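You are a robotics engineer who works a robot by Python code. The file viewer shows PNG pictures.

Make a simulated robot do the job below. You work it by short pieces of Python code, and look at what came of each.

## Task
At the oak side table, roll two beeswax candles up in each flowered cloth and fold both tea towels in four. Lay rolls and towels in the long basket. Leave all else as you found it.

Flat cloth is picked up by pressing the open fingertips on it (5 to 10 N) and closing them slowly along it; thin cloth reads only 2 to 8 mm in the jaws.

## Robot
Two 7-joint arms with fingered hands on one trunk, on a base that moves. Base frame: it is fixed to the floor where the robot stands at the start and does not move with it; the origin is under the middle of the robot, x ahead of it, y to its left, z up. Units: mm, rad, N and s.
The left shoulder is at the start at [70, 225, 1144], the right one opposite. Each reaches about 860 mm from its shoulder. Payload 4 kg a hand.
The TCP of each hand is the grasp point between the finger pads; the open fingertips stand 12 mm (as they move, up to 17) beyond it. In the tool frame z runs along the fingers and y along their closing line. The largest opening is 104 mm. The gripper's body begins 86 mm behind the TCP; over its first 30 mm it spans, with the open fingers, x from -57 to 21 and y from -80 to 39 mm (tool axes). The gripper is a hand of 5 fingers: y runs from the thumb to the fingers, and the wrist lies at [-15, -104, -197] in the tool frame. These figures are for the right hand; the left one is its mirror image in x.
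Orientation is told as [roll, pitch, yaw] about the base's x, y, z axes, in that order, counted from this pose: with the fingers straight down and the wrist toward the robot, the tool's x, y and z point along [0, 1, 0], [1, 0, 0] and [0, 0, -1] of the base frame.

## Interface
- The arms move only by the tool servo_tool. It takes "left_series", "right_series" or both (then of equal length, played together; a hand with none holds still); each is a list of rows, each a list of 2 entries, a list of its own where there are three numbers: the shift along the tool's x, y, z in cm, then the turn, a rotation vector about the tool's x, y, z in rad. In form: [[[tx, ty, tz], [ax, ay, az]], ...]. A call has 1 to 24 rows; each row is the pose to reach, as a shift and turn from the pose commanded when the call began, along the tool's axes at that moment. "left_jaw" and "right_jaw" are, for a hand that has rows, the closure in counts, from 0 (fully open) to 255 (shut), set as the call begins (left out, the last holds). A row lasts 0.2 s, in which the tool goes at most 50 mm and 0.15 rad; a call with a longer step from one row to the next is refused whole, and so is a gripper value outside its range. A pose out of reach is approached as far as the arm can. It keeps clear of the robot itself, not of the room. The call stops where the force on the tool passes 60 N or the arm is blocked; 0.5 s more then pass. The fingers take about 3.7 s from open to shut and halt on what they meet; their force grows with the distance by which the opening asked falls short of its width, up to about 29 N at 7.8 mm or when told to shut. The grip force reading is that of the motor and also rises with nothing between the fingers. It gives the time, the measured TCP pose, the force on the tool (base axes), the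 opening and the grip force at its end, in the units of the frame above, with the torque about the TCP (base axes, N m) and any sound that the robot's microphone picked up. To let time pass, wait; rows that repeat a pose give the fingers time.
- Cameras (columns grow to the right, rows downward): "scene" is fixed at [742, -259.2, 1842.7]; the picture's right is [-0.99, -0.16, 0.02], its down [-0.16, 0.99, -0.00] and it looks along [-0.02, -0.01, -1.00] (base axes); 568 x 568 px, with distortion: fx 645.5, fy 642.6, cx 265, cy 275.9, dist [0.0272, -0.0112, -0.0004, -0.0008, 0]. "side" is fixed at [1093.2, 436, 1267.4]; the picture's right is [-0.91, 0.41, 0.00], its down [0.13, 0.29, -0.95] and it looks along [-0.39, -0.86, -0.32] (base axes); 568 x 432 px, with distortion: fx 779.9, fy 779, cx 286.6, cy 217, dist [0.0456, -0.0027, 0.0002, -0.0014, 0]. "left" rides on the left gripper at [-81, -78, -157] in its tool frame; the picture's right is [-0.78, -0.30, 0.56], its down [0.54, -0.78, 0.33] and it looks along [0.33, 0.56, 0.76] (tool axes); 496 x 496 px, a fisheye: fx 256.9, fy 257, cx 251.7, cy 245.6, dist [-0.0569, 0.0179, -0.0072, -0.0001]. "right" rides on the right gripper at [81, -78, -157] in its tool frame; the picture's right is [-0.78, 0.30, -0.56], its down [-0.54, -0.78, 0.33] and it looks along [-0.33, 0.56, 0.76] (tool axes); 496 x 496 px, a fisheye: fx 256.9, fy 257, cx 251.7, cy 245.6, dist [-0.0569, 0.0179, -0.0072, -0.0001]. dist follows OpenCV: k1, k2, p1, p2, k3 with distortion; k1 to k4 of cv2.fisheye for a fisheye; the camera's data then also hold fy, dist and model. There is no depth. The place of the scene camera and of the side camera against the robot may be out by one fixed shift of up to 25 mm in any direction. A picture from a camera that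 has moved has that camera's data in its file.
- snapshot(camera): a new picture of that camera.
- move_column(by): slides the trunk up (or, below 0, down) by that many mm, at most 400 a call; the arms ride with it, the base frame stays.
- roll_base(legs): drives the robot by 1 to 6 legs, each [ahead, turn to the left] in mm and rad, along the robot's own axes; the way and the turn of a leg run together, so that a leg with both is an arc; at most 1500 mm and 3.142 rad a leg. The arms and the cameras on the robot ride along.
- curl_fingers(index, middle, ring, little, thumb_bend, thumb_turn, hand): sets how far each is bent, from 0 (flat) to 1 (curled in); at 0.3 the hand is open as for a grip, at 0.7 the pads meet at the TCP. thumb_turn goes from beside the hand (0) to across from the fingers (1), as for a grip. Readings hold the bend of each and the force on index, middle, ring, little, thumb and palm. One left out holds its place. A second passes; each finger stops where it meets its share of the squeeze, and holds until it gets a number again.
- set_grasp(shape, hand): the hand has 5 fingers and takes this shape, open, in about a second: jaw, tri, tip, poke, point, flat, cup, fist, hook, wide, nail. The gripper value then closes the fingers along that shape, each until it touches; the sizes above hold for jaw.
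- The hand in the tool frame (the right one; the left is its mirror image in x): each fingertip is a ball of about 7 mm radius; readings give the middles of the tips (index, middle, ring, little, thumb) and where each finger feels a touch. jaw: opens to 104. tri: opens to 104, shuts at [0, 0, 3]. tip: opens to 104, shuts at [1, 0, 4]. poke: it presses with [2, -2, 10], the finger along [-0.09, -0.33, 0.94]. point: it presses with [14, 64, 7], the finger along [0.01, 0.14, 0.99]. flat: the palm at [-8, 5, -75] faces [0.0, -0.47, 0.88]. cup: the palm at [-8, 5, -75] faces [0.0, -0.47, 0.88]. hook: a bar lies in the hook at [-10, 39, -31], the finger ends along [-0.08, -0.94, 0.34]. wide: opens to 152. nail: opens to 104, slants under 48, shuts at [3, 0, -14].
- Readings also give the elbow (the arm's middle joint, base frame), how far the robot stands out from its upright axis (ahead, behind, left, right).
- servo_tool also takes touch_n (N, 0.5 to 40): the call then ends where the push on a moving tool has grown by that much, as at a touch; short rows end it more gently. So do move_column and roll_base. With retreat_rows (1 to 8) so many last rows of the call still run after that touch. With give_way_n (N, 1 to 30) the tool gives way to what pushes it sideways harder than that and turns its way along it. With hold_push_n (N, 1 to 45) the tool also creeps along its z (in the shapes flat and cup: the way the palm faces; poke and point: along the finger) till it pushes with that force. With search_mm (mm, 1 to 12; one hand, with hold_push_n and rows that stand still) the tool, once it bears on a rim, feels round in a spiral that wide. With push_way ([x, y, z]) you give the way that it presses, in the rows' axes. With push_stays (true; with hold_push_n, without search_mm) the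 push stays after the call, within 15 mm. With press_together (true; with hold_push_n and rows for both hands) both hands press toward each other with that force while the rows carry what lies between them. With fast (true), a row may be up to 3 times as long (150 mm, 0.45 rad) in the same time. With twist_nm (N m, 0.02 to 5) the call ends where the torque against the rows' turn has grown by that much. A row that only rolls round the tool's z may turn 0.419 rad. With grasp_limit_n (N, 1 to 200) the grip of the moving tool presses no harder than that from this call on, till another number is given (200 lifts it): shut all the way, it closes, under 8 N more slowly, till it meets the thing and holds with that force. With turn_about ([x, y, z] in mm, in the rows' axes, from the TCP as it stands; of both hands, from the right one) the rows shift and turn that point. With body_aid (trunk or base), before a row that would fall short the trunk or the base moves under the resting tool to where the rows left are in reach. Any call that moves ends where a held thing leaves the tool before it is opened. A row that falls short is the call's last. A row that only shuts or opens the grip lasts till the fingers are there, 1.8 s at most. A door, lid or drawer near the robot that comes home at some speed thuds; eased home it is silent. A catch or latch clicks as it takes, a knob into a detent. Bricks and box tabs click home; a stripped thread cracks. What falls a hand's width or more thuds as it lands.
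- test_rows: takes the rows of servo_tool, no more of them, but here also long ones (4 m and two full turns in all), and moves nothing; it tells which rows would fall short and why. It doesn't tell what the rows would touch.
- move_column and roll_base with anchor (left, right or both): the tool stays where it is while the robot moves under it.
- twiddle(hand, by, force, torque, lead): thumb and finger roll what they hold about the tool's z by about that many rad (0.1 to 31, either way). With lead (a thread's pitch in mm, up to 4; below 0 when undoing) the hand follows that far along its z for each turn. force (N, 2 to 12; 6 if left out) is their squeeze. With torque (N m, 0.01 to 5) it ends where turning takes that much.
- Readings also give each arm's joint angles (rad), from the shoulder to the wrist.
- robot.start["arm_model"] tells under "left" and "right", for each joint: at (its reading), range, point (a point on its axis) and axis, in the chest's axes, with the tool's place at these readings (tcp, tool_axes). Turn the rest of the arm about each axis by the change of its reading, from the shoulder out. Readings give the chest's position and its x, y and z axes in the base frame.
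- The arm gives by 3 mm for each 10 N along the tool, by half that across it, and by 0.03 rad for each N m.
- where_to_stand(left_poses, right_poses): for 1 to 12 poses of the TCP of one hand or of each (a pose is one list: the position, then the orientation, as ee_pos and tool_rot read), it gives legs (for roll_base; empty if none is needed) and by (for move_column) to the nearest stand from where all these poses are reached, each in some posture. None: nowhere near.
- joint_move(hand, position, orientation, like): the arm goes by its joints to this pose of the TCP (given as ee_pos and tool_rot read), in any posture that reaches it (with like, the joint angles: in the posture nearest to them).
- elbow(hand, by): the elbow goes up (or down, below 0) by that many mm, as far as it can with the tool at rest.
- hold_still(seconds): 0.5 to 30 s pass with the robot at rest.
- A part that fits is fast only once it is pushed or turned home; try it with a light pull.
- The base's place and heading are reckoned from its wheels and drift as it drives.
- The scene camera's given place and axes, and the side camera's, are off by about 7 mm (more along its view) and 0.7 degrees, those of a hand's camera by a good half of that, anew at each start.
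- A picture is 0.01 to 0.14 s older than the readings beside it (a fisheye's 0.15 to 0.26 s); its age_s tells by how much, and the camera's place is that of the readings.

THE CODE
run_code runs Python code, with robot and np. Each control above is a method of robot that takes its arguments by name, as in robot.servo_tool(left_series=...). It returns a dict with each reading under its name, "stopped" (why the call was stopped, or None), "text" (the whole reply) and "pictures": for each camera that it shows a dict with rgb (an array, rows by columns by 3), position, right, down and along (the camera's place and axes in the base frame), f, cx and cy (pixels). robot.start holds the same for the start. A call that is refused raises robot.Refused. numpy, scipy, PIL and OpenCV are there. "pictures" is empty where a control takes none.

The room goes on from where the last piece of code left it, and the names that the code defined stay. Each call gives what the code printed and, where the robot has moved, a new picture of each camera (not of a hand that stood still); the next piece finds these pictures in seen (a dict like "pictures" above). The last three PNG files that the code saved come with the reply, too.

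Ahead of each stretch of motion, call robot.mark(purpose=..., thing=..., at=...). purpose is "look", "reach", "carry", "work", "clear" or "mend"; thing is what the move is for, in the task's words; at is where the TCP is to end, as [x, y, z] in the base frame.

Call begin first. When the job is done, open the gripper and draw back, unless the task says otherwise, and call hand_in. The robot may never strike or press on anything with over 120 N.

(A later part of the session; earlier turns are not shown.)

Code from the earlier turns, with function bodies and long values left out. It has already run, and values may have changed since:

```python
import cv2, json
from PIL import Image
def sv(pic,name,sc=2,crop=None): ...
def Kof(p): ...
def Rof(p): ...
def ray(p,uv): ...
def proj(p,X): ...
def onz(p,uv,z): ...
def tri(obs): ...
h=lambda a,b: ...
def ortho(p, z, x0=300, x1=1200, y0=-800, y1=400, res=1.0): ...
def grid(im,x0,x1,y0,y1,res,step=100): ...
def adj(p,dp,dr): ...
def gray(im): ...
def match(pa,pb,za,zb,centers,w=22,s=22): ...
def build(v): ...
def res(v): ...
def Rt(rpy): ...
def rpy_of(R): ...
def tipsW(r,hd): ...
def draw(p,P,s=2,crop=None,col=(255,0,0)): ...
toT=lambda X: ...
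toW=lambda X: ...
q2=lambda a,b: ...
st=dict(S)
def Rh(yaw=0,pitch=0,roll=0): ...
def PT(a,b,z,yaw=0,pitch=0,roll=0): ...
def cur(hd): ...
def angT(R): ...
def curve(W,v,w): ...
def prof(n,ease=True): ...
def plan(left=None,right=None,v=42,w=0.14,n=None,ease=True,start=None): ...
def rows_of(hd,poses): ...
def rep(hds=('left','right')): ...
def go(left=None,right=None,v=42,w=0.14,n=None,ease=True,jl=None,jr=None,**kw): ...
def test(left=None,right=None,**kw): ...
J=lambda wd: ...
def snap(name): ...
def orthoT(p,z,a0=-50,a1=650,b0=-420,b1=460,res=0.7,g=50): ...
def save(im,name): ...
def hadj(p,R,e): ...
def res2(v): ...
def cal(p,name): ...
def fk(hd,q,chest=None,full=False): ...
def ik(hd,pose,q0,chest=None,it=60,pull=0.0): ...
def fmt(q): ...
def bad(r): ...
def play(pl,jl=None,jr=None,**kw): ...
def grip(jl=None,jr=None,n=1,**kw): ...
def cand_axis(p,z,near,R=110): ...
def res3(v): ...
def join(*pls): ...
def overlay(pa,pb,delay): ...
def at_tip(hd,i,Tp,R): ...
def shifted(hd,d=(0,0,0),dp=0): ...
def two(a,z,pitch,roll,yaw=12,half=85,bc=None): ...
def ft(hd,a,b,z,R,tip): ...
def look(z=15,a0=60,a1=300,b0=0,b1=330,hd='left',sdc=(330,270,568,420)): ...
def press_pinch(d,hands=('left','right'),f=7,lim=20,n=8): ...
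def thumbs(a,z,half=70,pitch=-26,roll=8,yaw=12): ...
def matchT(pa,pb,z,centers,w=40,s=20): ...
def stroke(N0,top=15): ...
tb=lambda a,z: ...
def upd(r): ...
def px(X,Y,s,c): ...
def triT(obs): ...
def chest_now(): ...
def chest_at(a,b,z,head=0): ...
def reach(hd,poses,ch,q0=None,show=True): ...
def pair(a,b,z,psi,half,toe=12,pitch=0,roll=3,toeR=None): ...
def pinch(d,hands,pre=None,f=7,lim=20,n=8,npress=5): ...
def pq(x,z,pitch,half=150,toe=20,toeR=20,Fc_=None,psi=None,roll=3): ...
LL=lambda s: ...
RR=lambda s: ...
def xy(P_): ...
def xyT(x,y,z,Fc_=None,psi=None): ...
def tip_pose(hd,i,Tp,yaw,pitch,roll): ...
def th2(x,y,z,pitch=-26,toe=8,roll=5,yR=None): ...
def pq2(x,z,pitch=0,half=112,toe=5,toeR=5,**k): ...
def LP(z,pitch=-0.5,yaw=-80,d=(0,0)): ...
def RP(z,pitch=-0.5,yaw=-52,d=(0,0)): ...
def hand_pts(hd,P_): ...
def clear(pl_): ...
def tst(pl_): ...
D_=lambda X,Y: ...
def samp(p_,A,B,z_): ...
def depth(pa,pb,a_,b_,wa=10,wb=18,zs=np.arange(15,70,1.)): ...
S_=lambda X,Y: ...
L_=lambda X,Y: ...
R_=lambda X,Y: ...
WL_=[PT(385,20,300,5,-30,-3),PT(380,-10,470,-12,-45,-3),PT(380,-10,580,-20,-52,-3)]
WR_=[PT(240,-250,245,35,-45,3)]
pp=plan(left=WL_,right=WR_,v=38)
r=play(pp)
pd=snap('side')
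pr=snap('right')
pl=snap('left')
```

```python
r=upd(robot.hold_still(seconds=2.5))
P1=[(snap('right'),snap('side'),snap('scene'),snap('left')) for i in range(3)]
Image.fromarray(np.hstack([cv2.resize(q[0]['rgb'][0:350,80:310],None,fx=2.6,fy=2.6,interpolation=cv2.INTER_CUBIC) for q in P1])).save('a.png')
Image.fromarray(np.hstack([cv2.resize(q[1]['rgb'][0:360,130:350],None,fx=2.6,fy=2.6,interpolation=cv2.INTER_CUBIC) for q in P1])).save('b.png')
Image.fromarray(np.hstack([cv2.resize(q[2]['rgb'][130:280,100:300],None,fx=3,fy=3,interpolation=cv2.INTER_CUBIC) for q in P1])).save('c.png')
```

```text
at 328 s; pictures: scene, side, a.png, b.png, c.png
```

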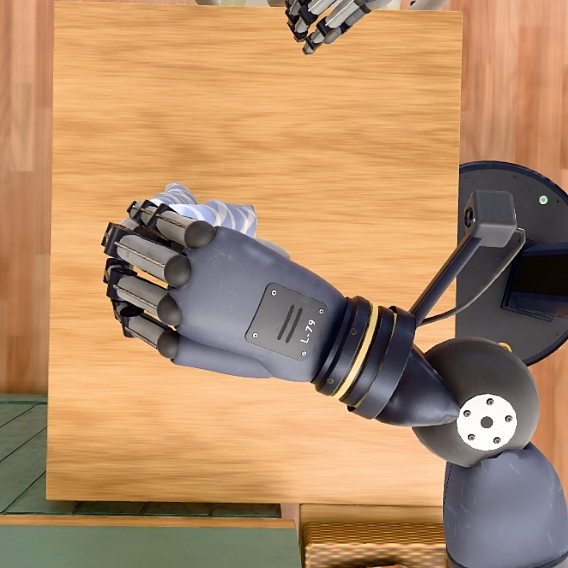

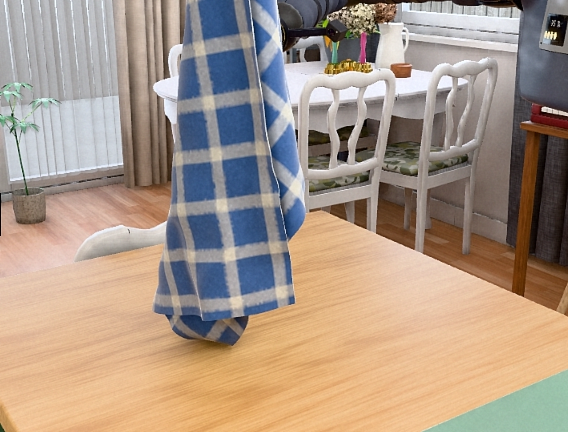

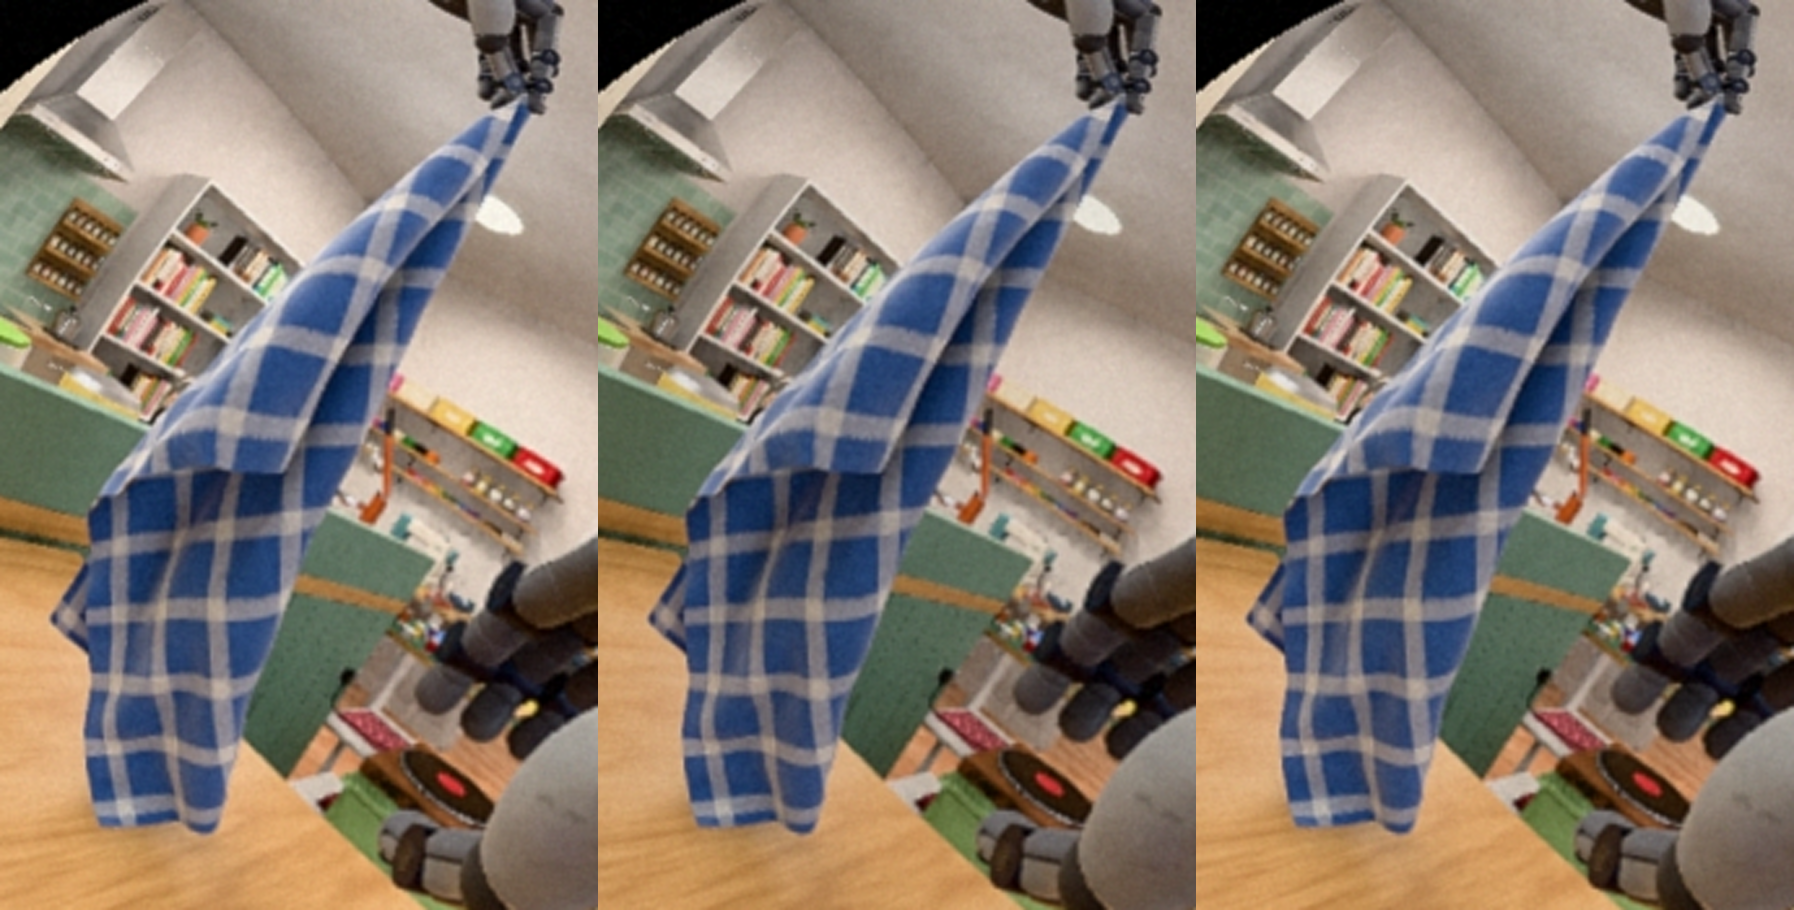

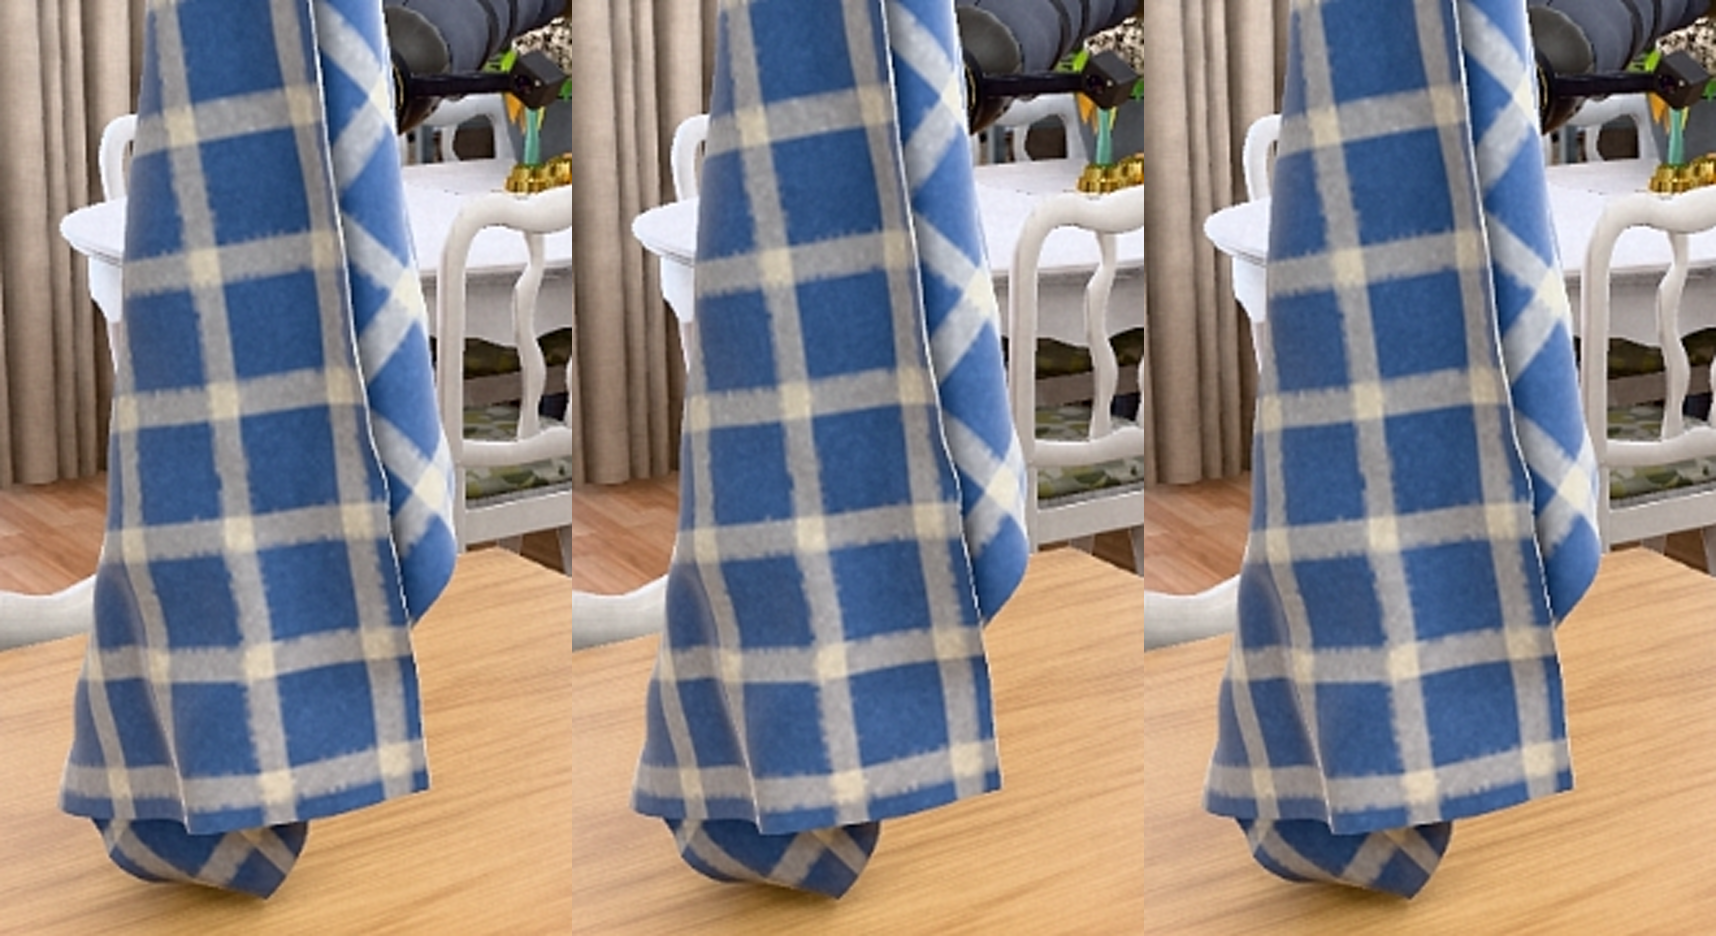

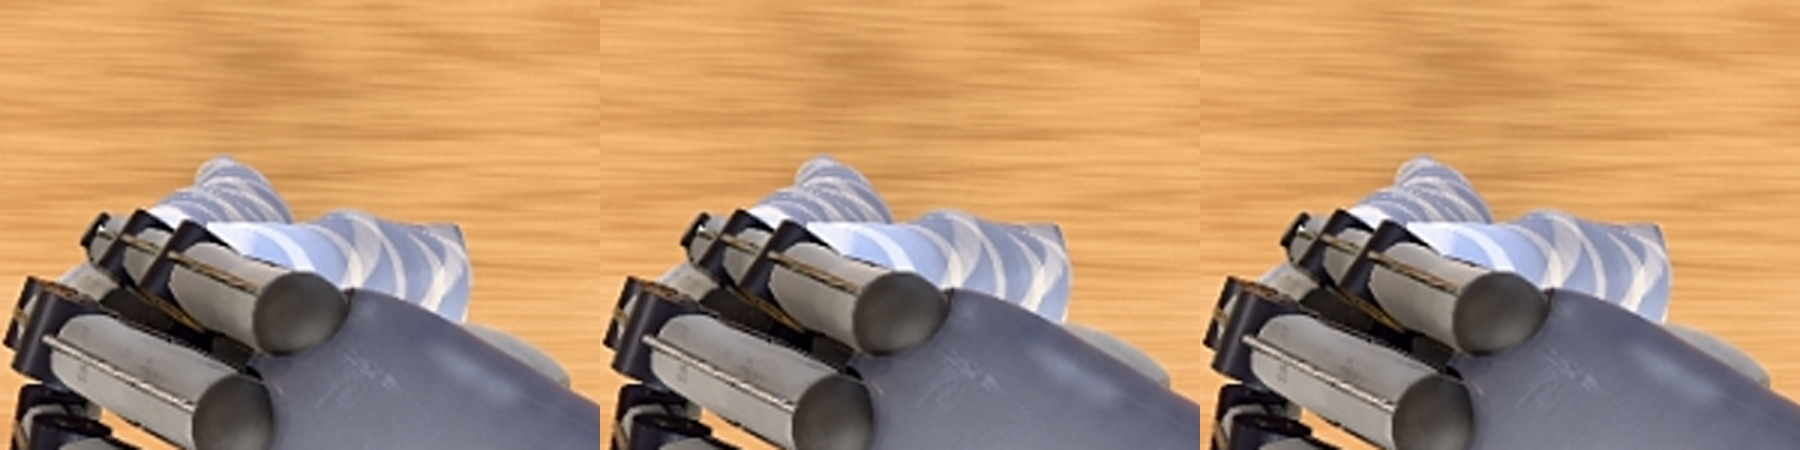

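```python
rep(['left','right'])
```

```text
t 328.5 stopped: None
  left T [378.59  -9.14 579.6 ] ypr [-19.99 -52.43  -2.98] F [-2.31 -0.54 -0.5 ] w 0.0 g 20.1 ff [0.0, 0.0, 0.0, 0.1, 0.0, 0.0] elbow [ 69.51 376.6  573.4 ]
  right T [ 240.16 -249.37  244.8 ] ypr [ 34.67 -44.98   3.32] F [-1.52 -1.88 -1.9 ] w 30.2 g 0.0 ff [0.0, 0.0, 0.0, 0.0, 0.1, 0.1] elbow [-176.13 -556.3   369.4 ]
at 328 s; pictures: none, as the robot has not moved
```

```python
pR=snap('right');pS=snap('side');pC=snap('scene');pL=snap('left')
sv(pR,'a.png',2);sv(pS,'b.png',2);sv(pC,'c.png',2)
```

```text
at 328 s; pictures: a.png, b.png, c.png
```

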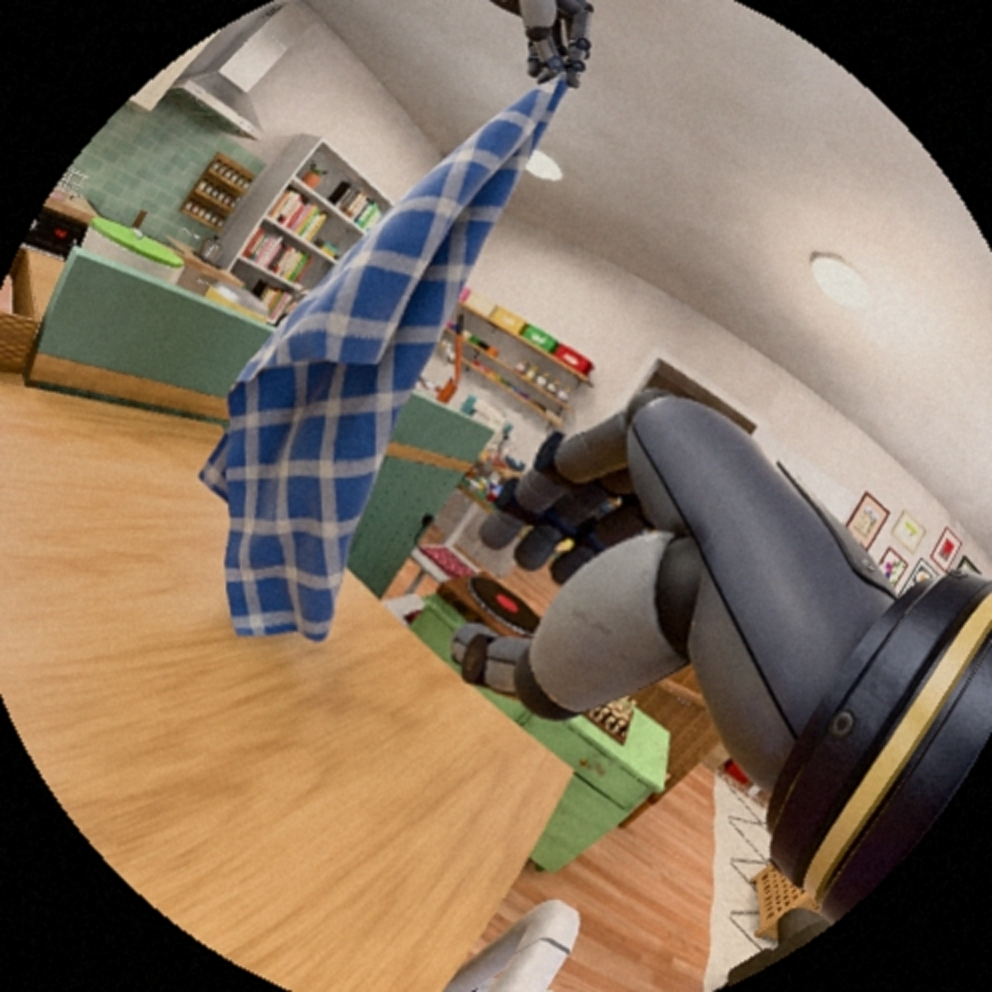

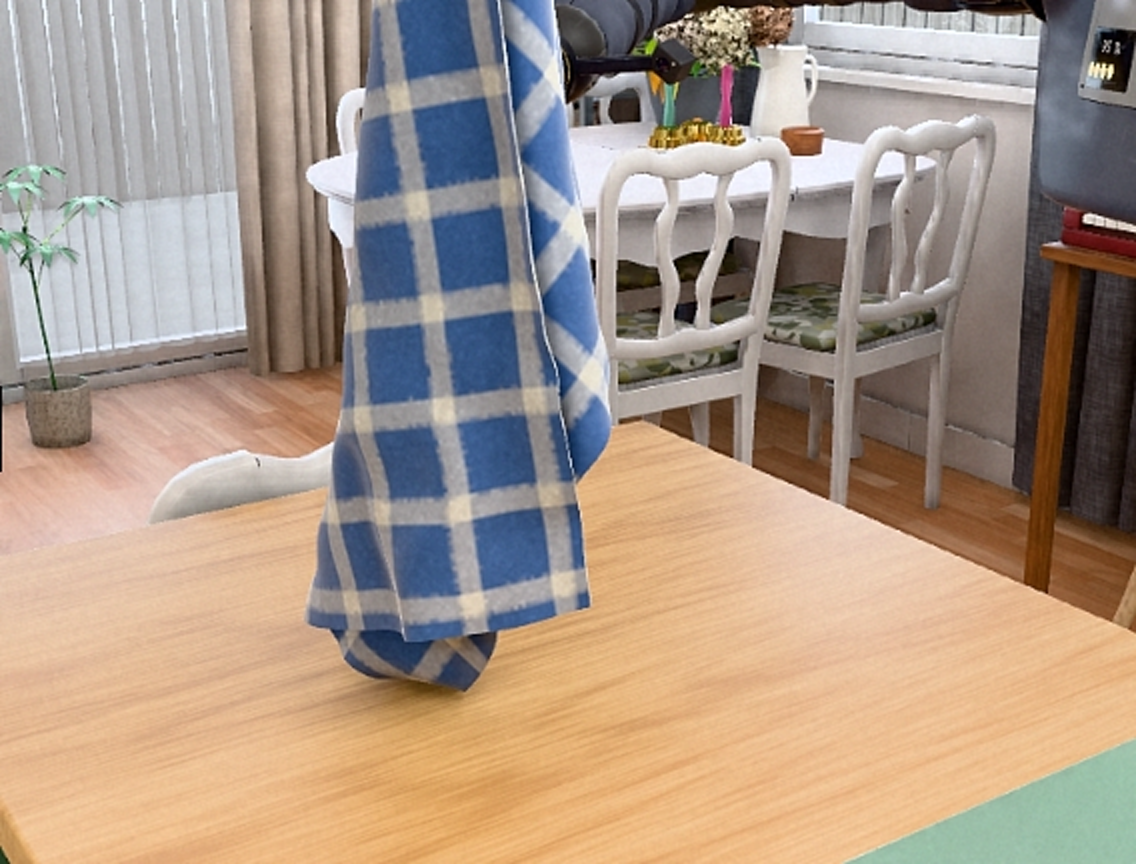

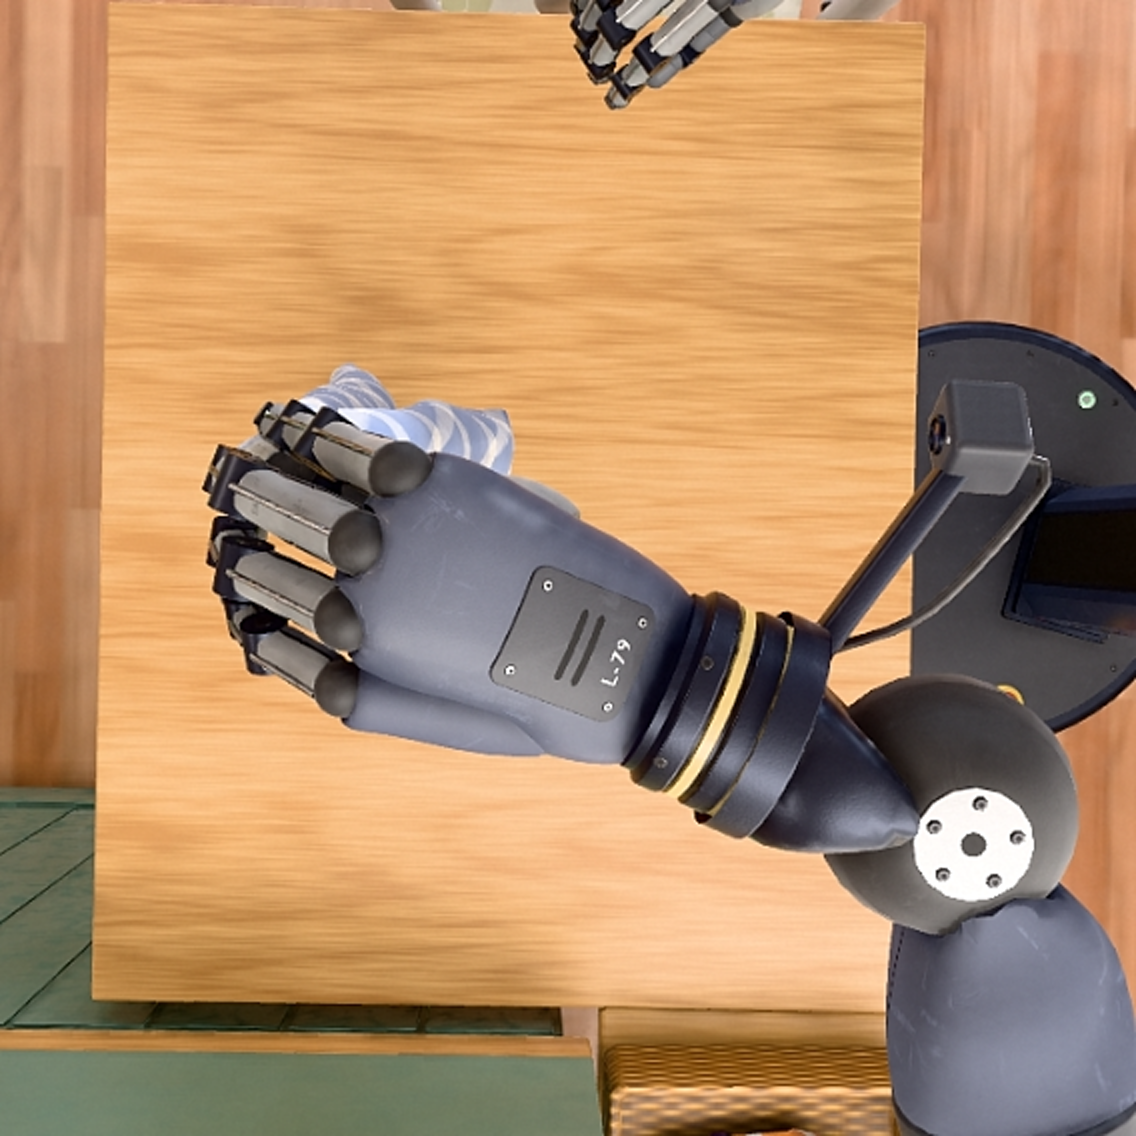

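```python
sv(pL,'a.png',2);sv(pR,'b.png',5,(90,80,270,300));sv(pC,'c.png',6,(110,160,290,270))
print(toT(pR['position']),toT(pL['position']),toT(pC['position']),toT(pS['position']))
```

```text
[  66.08 -287.56  303.64] [193.26 -17.64 614.02] [303.06  20.31 988.06] [756.67 652.46 413.83]
at 328 s; pictures: a.png, b.png, c.png
```

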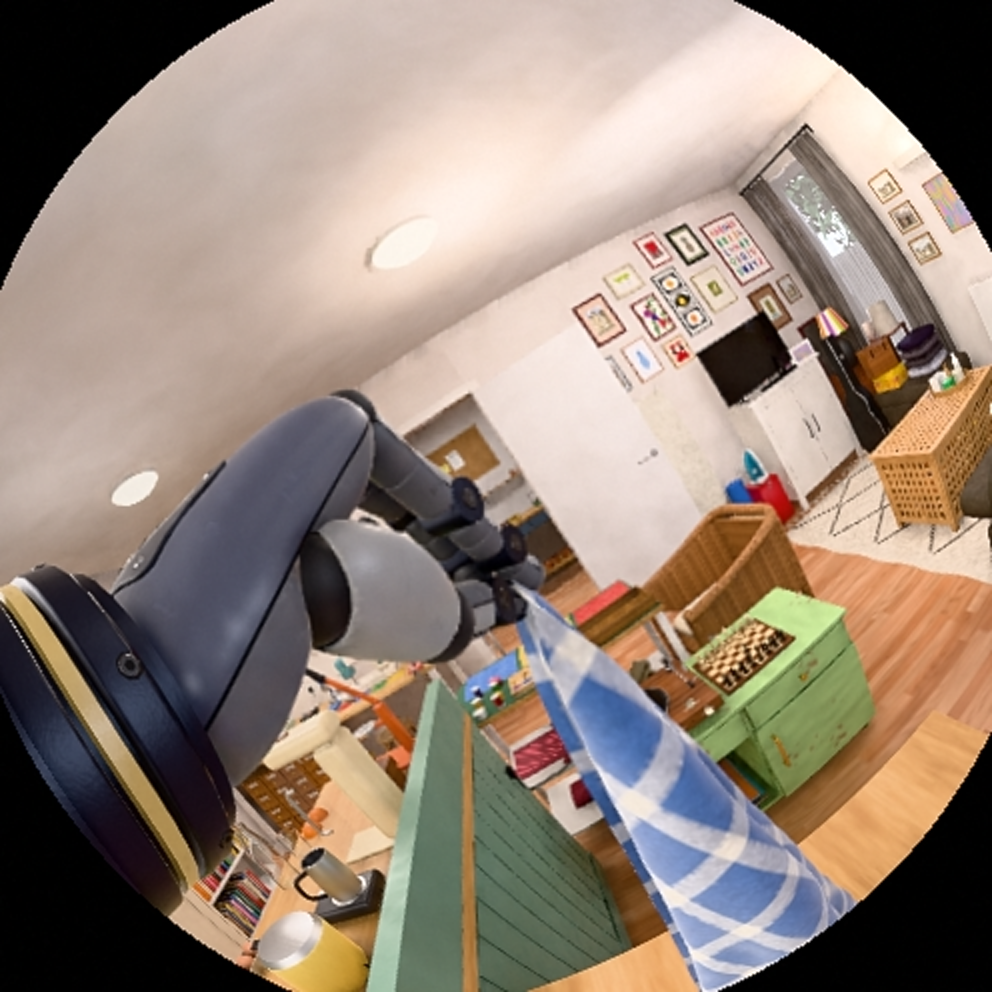

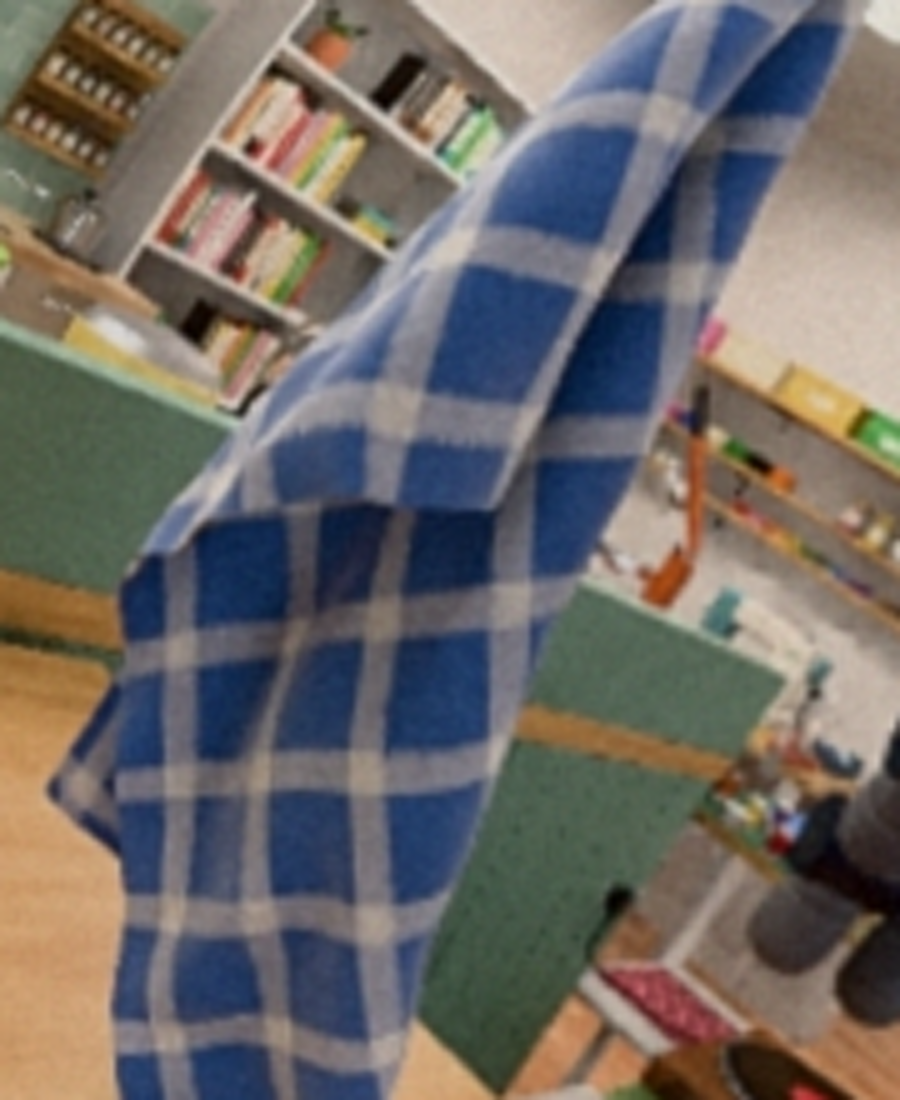

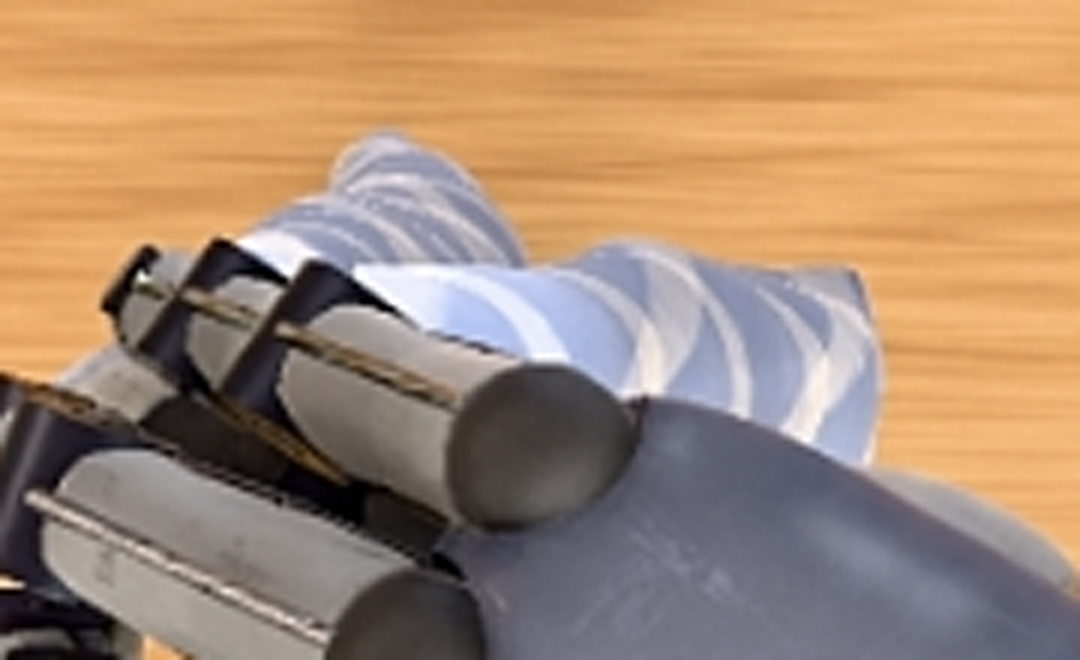

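```python
cR=(90,80); 
ptsR={'B':px(497,510,5,cR),'e1':px(365,500,5,cR),'e2':px(205,522,5,cR),'e3':px(130,572,5,cR),'x1':px(392,415,5,cR),'x2':px(455,250,5,cR),'x3':px(668,115,5,cR)}
im=cv2.resize(np.ascontiguousarray(pC['rgb'][160:270,110:290]),None,fx=6,fy=6,interpolation=cv2.INTER_CUBIC)
A_=cur('left')[0]
for k,uv in ptsR.items():
    d=np.array(ray(pR,uv)).reshape(-1); o=np.array(pR['position'])
    for s in range(300,460,10):
        X=o+d/np.linalg.norm(d)*s
        u=np.array(proj(pC,X[None])).reshape(-1)
        q=(int((u[0]-110+.5)*6),int((u[1]-160+.5)*6))
        cv2.circle(im,q,3,(255,0,0) if k=='B' else (0,160,0) if k[0]=='e' else (255,0,255),-1)
        if s%50==0: cv2.putText(im,f'{k}{s}',q,cv2.FONT_HERSHEY_SIMPLEX,.45,(0,0,0),1)
        if k=='B': print(s,np.round(toT(X)),round(np.linalg.norm(X-A_)))
Image.fromarray(im).save('a.png')
```

```text
300 [ 303. -105.  278.] 326
310 [311. -99. 277.] 323
320 [319. -93. 276.] 320
330 [327. -87. 275.] 318
340 [335. -81. 275.] 316
350 [343. -75. 274.] 315
360 [350. -69. 273.] 314
370 [358. -63. 272.] 313
380 [366. -57. 271.] 312
390 [374. -51. 270.] 312
400 [382. -45. 269.] 312
410 [390. -39. 269.] 313
420 [398. -33. 268.] 313
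430 [406. -27. 267.] 314
440 [414. -20. 266.] 316
450 [422. -14. 265.] 317
at 328 s; pictures: a.png
```

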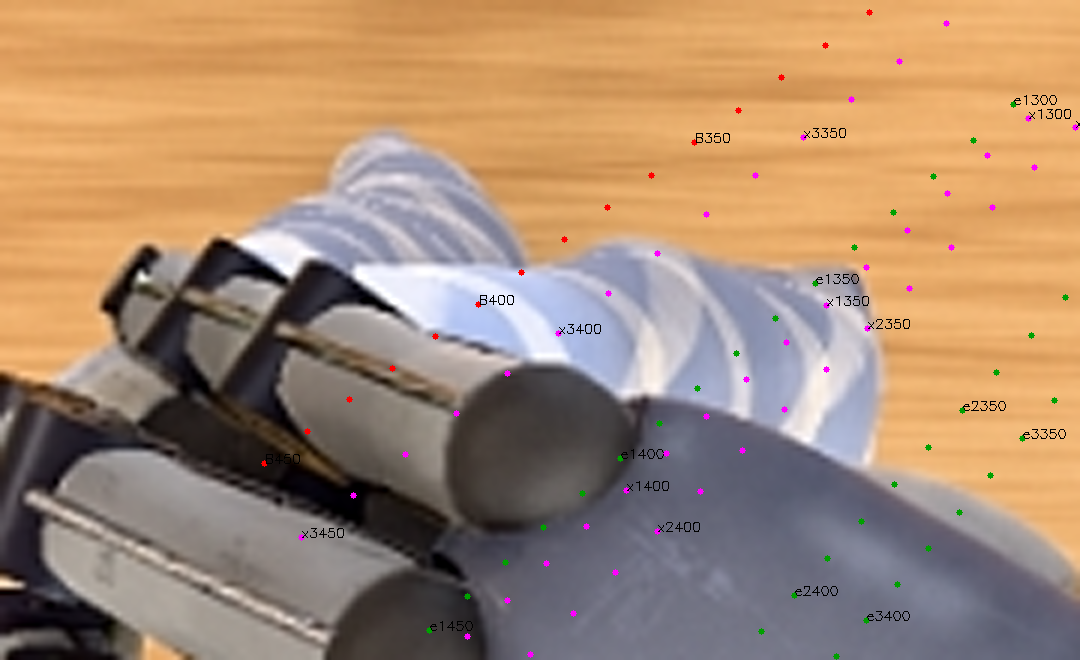

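```python
dW=lambda v: toW(np.array(v,float))-toW(np.zeros(3))
dT=lambda v: toT(toW(np.zeros(3))+np.array(v,float))
R0=cur('right')[1]; print(type(R0)); 
M=R0.as_matrix() if hasattr(R0,'as_matrix') else R0
print(np.round([dT(M[:,i]) for i in range(3)],2))
def HS(a,b,z,psi,up=0,tw=0):
    p_,u_=np.radians(psi),np.radians(up)
    z_=np.array([np.cos(p_)*np.cos(u_),np.sin(p_)*np.cos(u_),np.sin(u_)]); y_=np.array([np.sin(p_),-np.cos(p_),0]); x_=np.cross(y_,z_)
    t=np.radians(tw); x_,y_=x_*np.cos(t)+y_*np.sin(t),y_*np.cos(t)-x_*np.sin(t)
    M=np.c_[dW(x_),dW(y_),dW(z_)]
    return (toW([a,b,z]), type(R0).from_matrix(M) if hasattr(R0,'as_matrix') else M)
Lw=[PT(385,0,598,-50,-52,-3),PT(385,10,600,-85,-52,-3)]
Rw=[HS(300,-170,300,72,10)]
pl=plan(Lw,Rw,n=14)
print(len(pl['left'])); tst(pl); print(clear(pl))
test(right=[HS(300,-170,300,72,10),HS(355,-5,305,72,15)])
test(right=[HS(300,-170,300,72,10),HS(355,-5,305,95,15)])
```

```text
<class 'numpy.ndarray'>
[[-0.6   0.8   0.04]
 [ 0.58  0.4   0.71]
 [ 0.55  0.45 -0.71]]
17
every row is in reach
[210, 221, 232, 244, 256, 269, 280, 291, 302, 311, 319, 323, 327, 329, 330, 331, 331]
21 rows: every row is in reach
right fingertips at the last pose, as now bent (base frame): [[941.0, -432.0, 970.0], [932.0, -431.0, 955.0], [921.0, -431.0, 943.0], [904.0, -438.0, 934.0], [918.0, -395.0, 982.0]]
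21 rows: every row is in reach
right fingertips at the last pose, as now bent (base frame): [[945.0, -425.0, 966.0], [935.0, -422.0, 952.0], [924.0, -422.0, 940.0], [909.0, -431.0, 929.0], [913.0, -401.0, 987.0]]
at 328 s; pictures: scene, side
```

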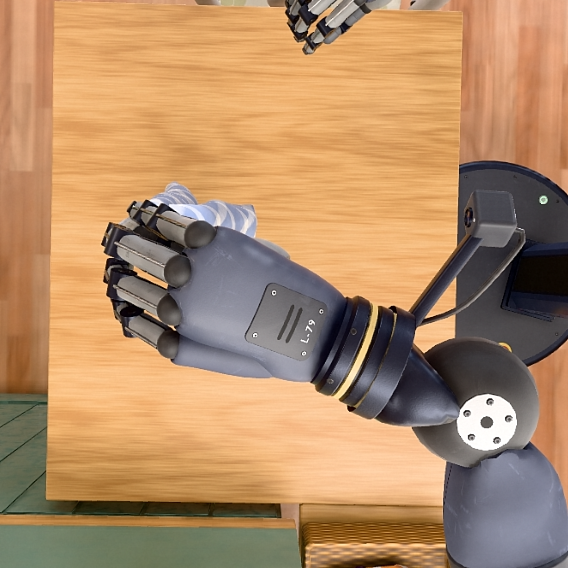

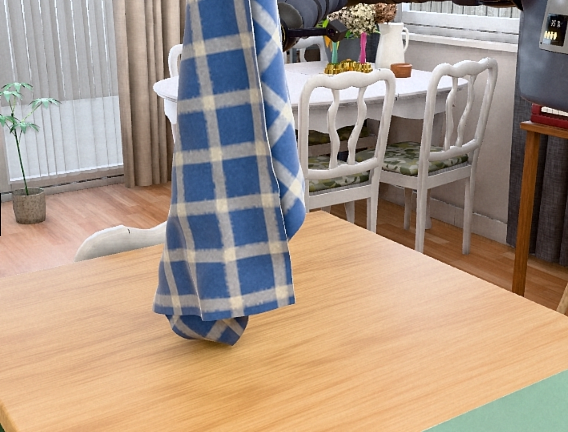

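```python
Lw=[PT(386,25,598,-50,-52,-3),PT(395,65,600,-85,-52,-3)]
Rw=[HS(305,-125,300,72,10)]
pl=plan(Lw,Rw,n=16)
tst(pl)
robot.mark(purpose='reach',thing='second corner of the blue tea towel',at=toW([305,-125,300]).tolist())
r=play(pl,jr=J(36)); rep(['left','right'])
pR=snap('right');pS=snap('side');pC=snap('scene');pL=snap('left')
sv(pR,'a.png',2);sv(pS,'b.png',2);sv(pC,'c.png',2)
```

```text
left hand would fall short: row 16, 17 (row 16: the arm is stretched; short by 5.0 mm and 0.052 rad; the last pose is in reach with the trunk moved by 50.0 mm; with body_aid the robot looks for a place from which the rows are in reach)
  !! left hand out of reach, approached as far as the arm can : row 16 (row 16: the arm is stretched; short by 5.0 mm and 0.052 rad)
t 332.4 stopped: None
  left T [442.51   8.67 606.6 ] ypr [-41.07 -22.69 -40.22] F [-0.71  0.01 -2.4 ] w 0.0 g 20.0 ff [0.0, 0.0, 0.1, 0.0, 0.1, 0.1] elbow [147.65 213.18 546.4 ]
  right T [ 370.56 -208.48  193.7 ] ypr [-69.2   20.11  59.99] F [ 0.92 -1.87  0.2 ] w 35.6 g 0.1 ff [0.1, 0.0, 0.1, 0.0, 0.0, 0.1] elbow [ -53.33 -320.75  138.4 ]
  ! left hand out of reach, approached as far as the arm can: row 16 (row 16: the arm is stretched; short by 5.0 mm and 0.052 rad)
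at 333 s; pictures: scene, right, left, side, a.png, b.png, c.png
```

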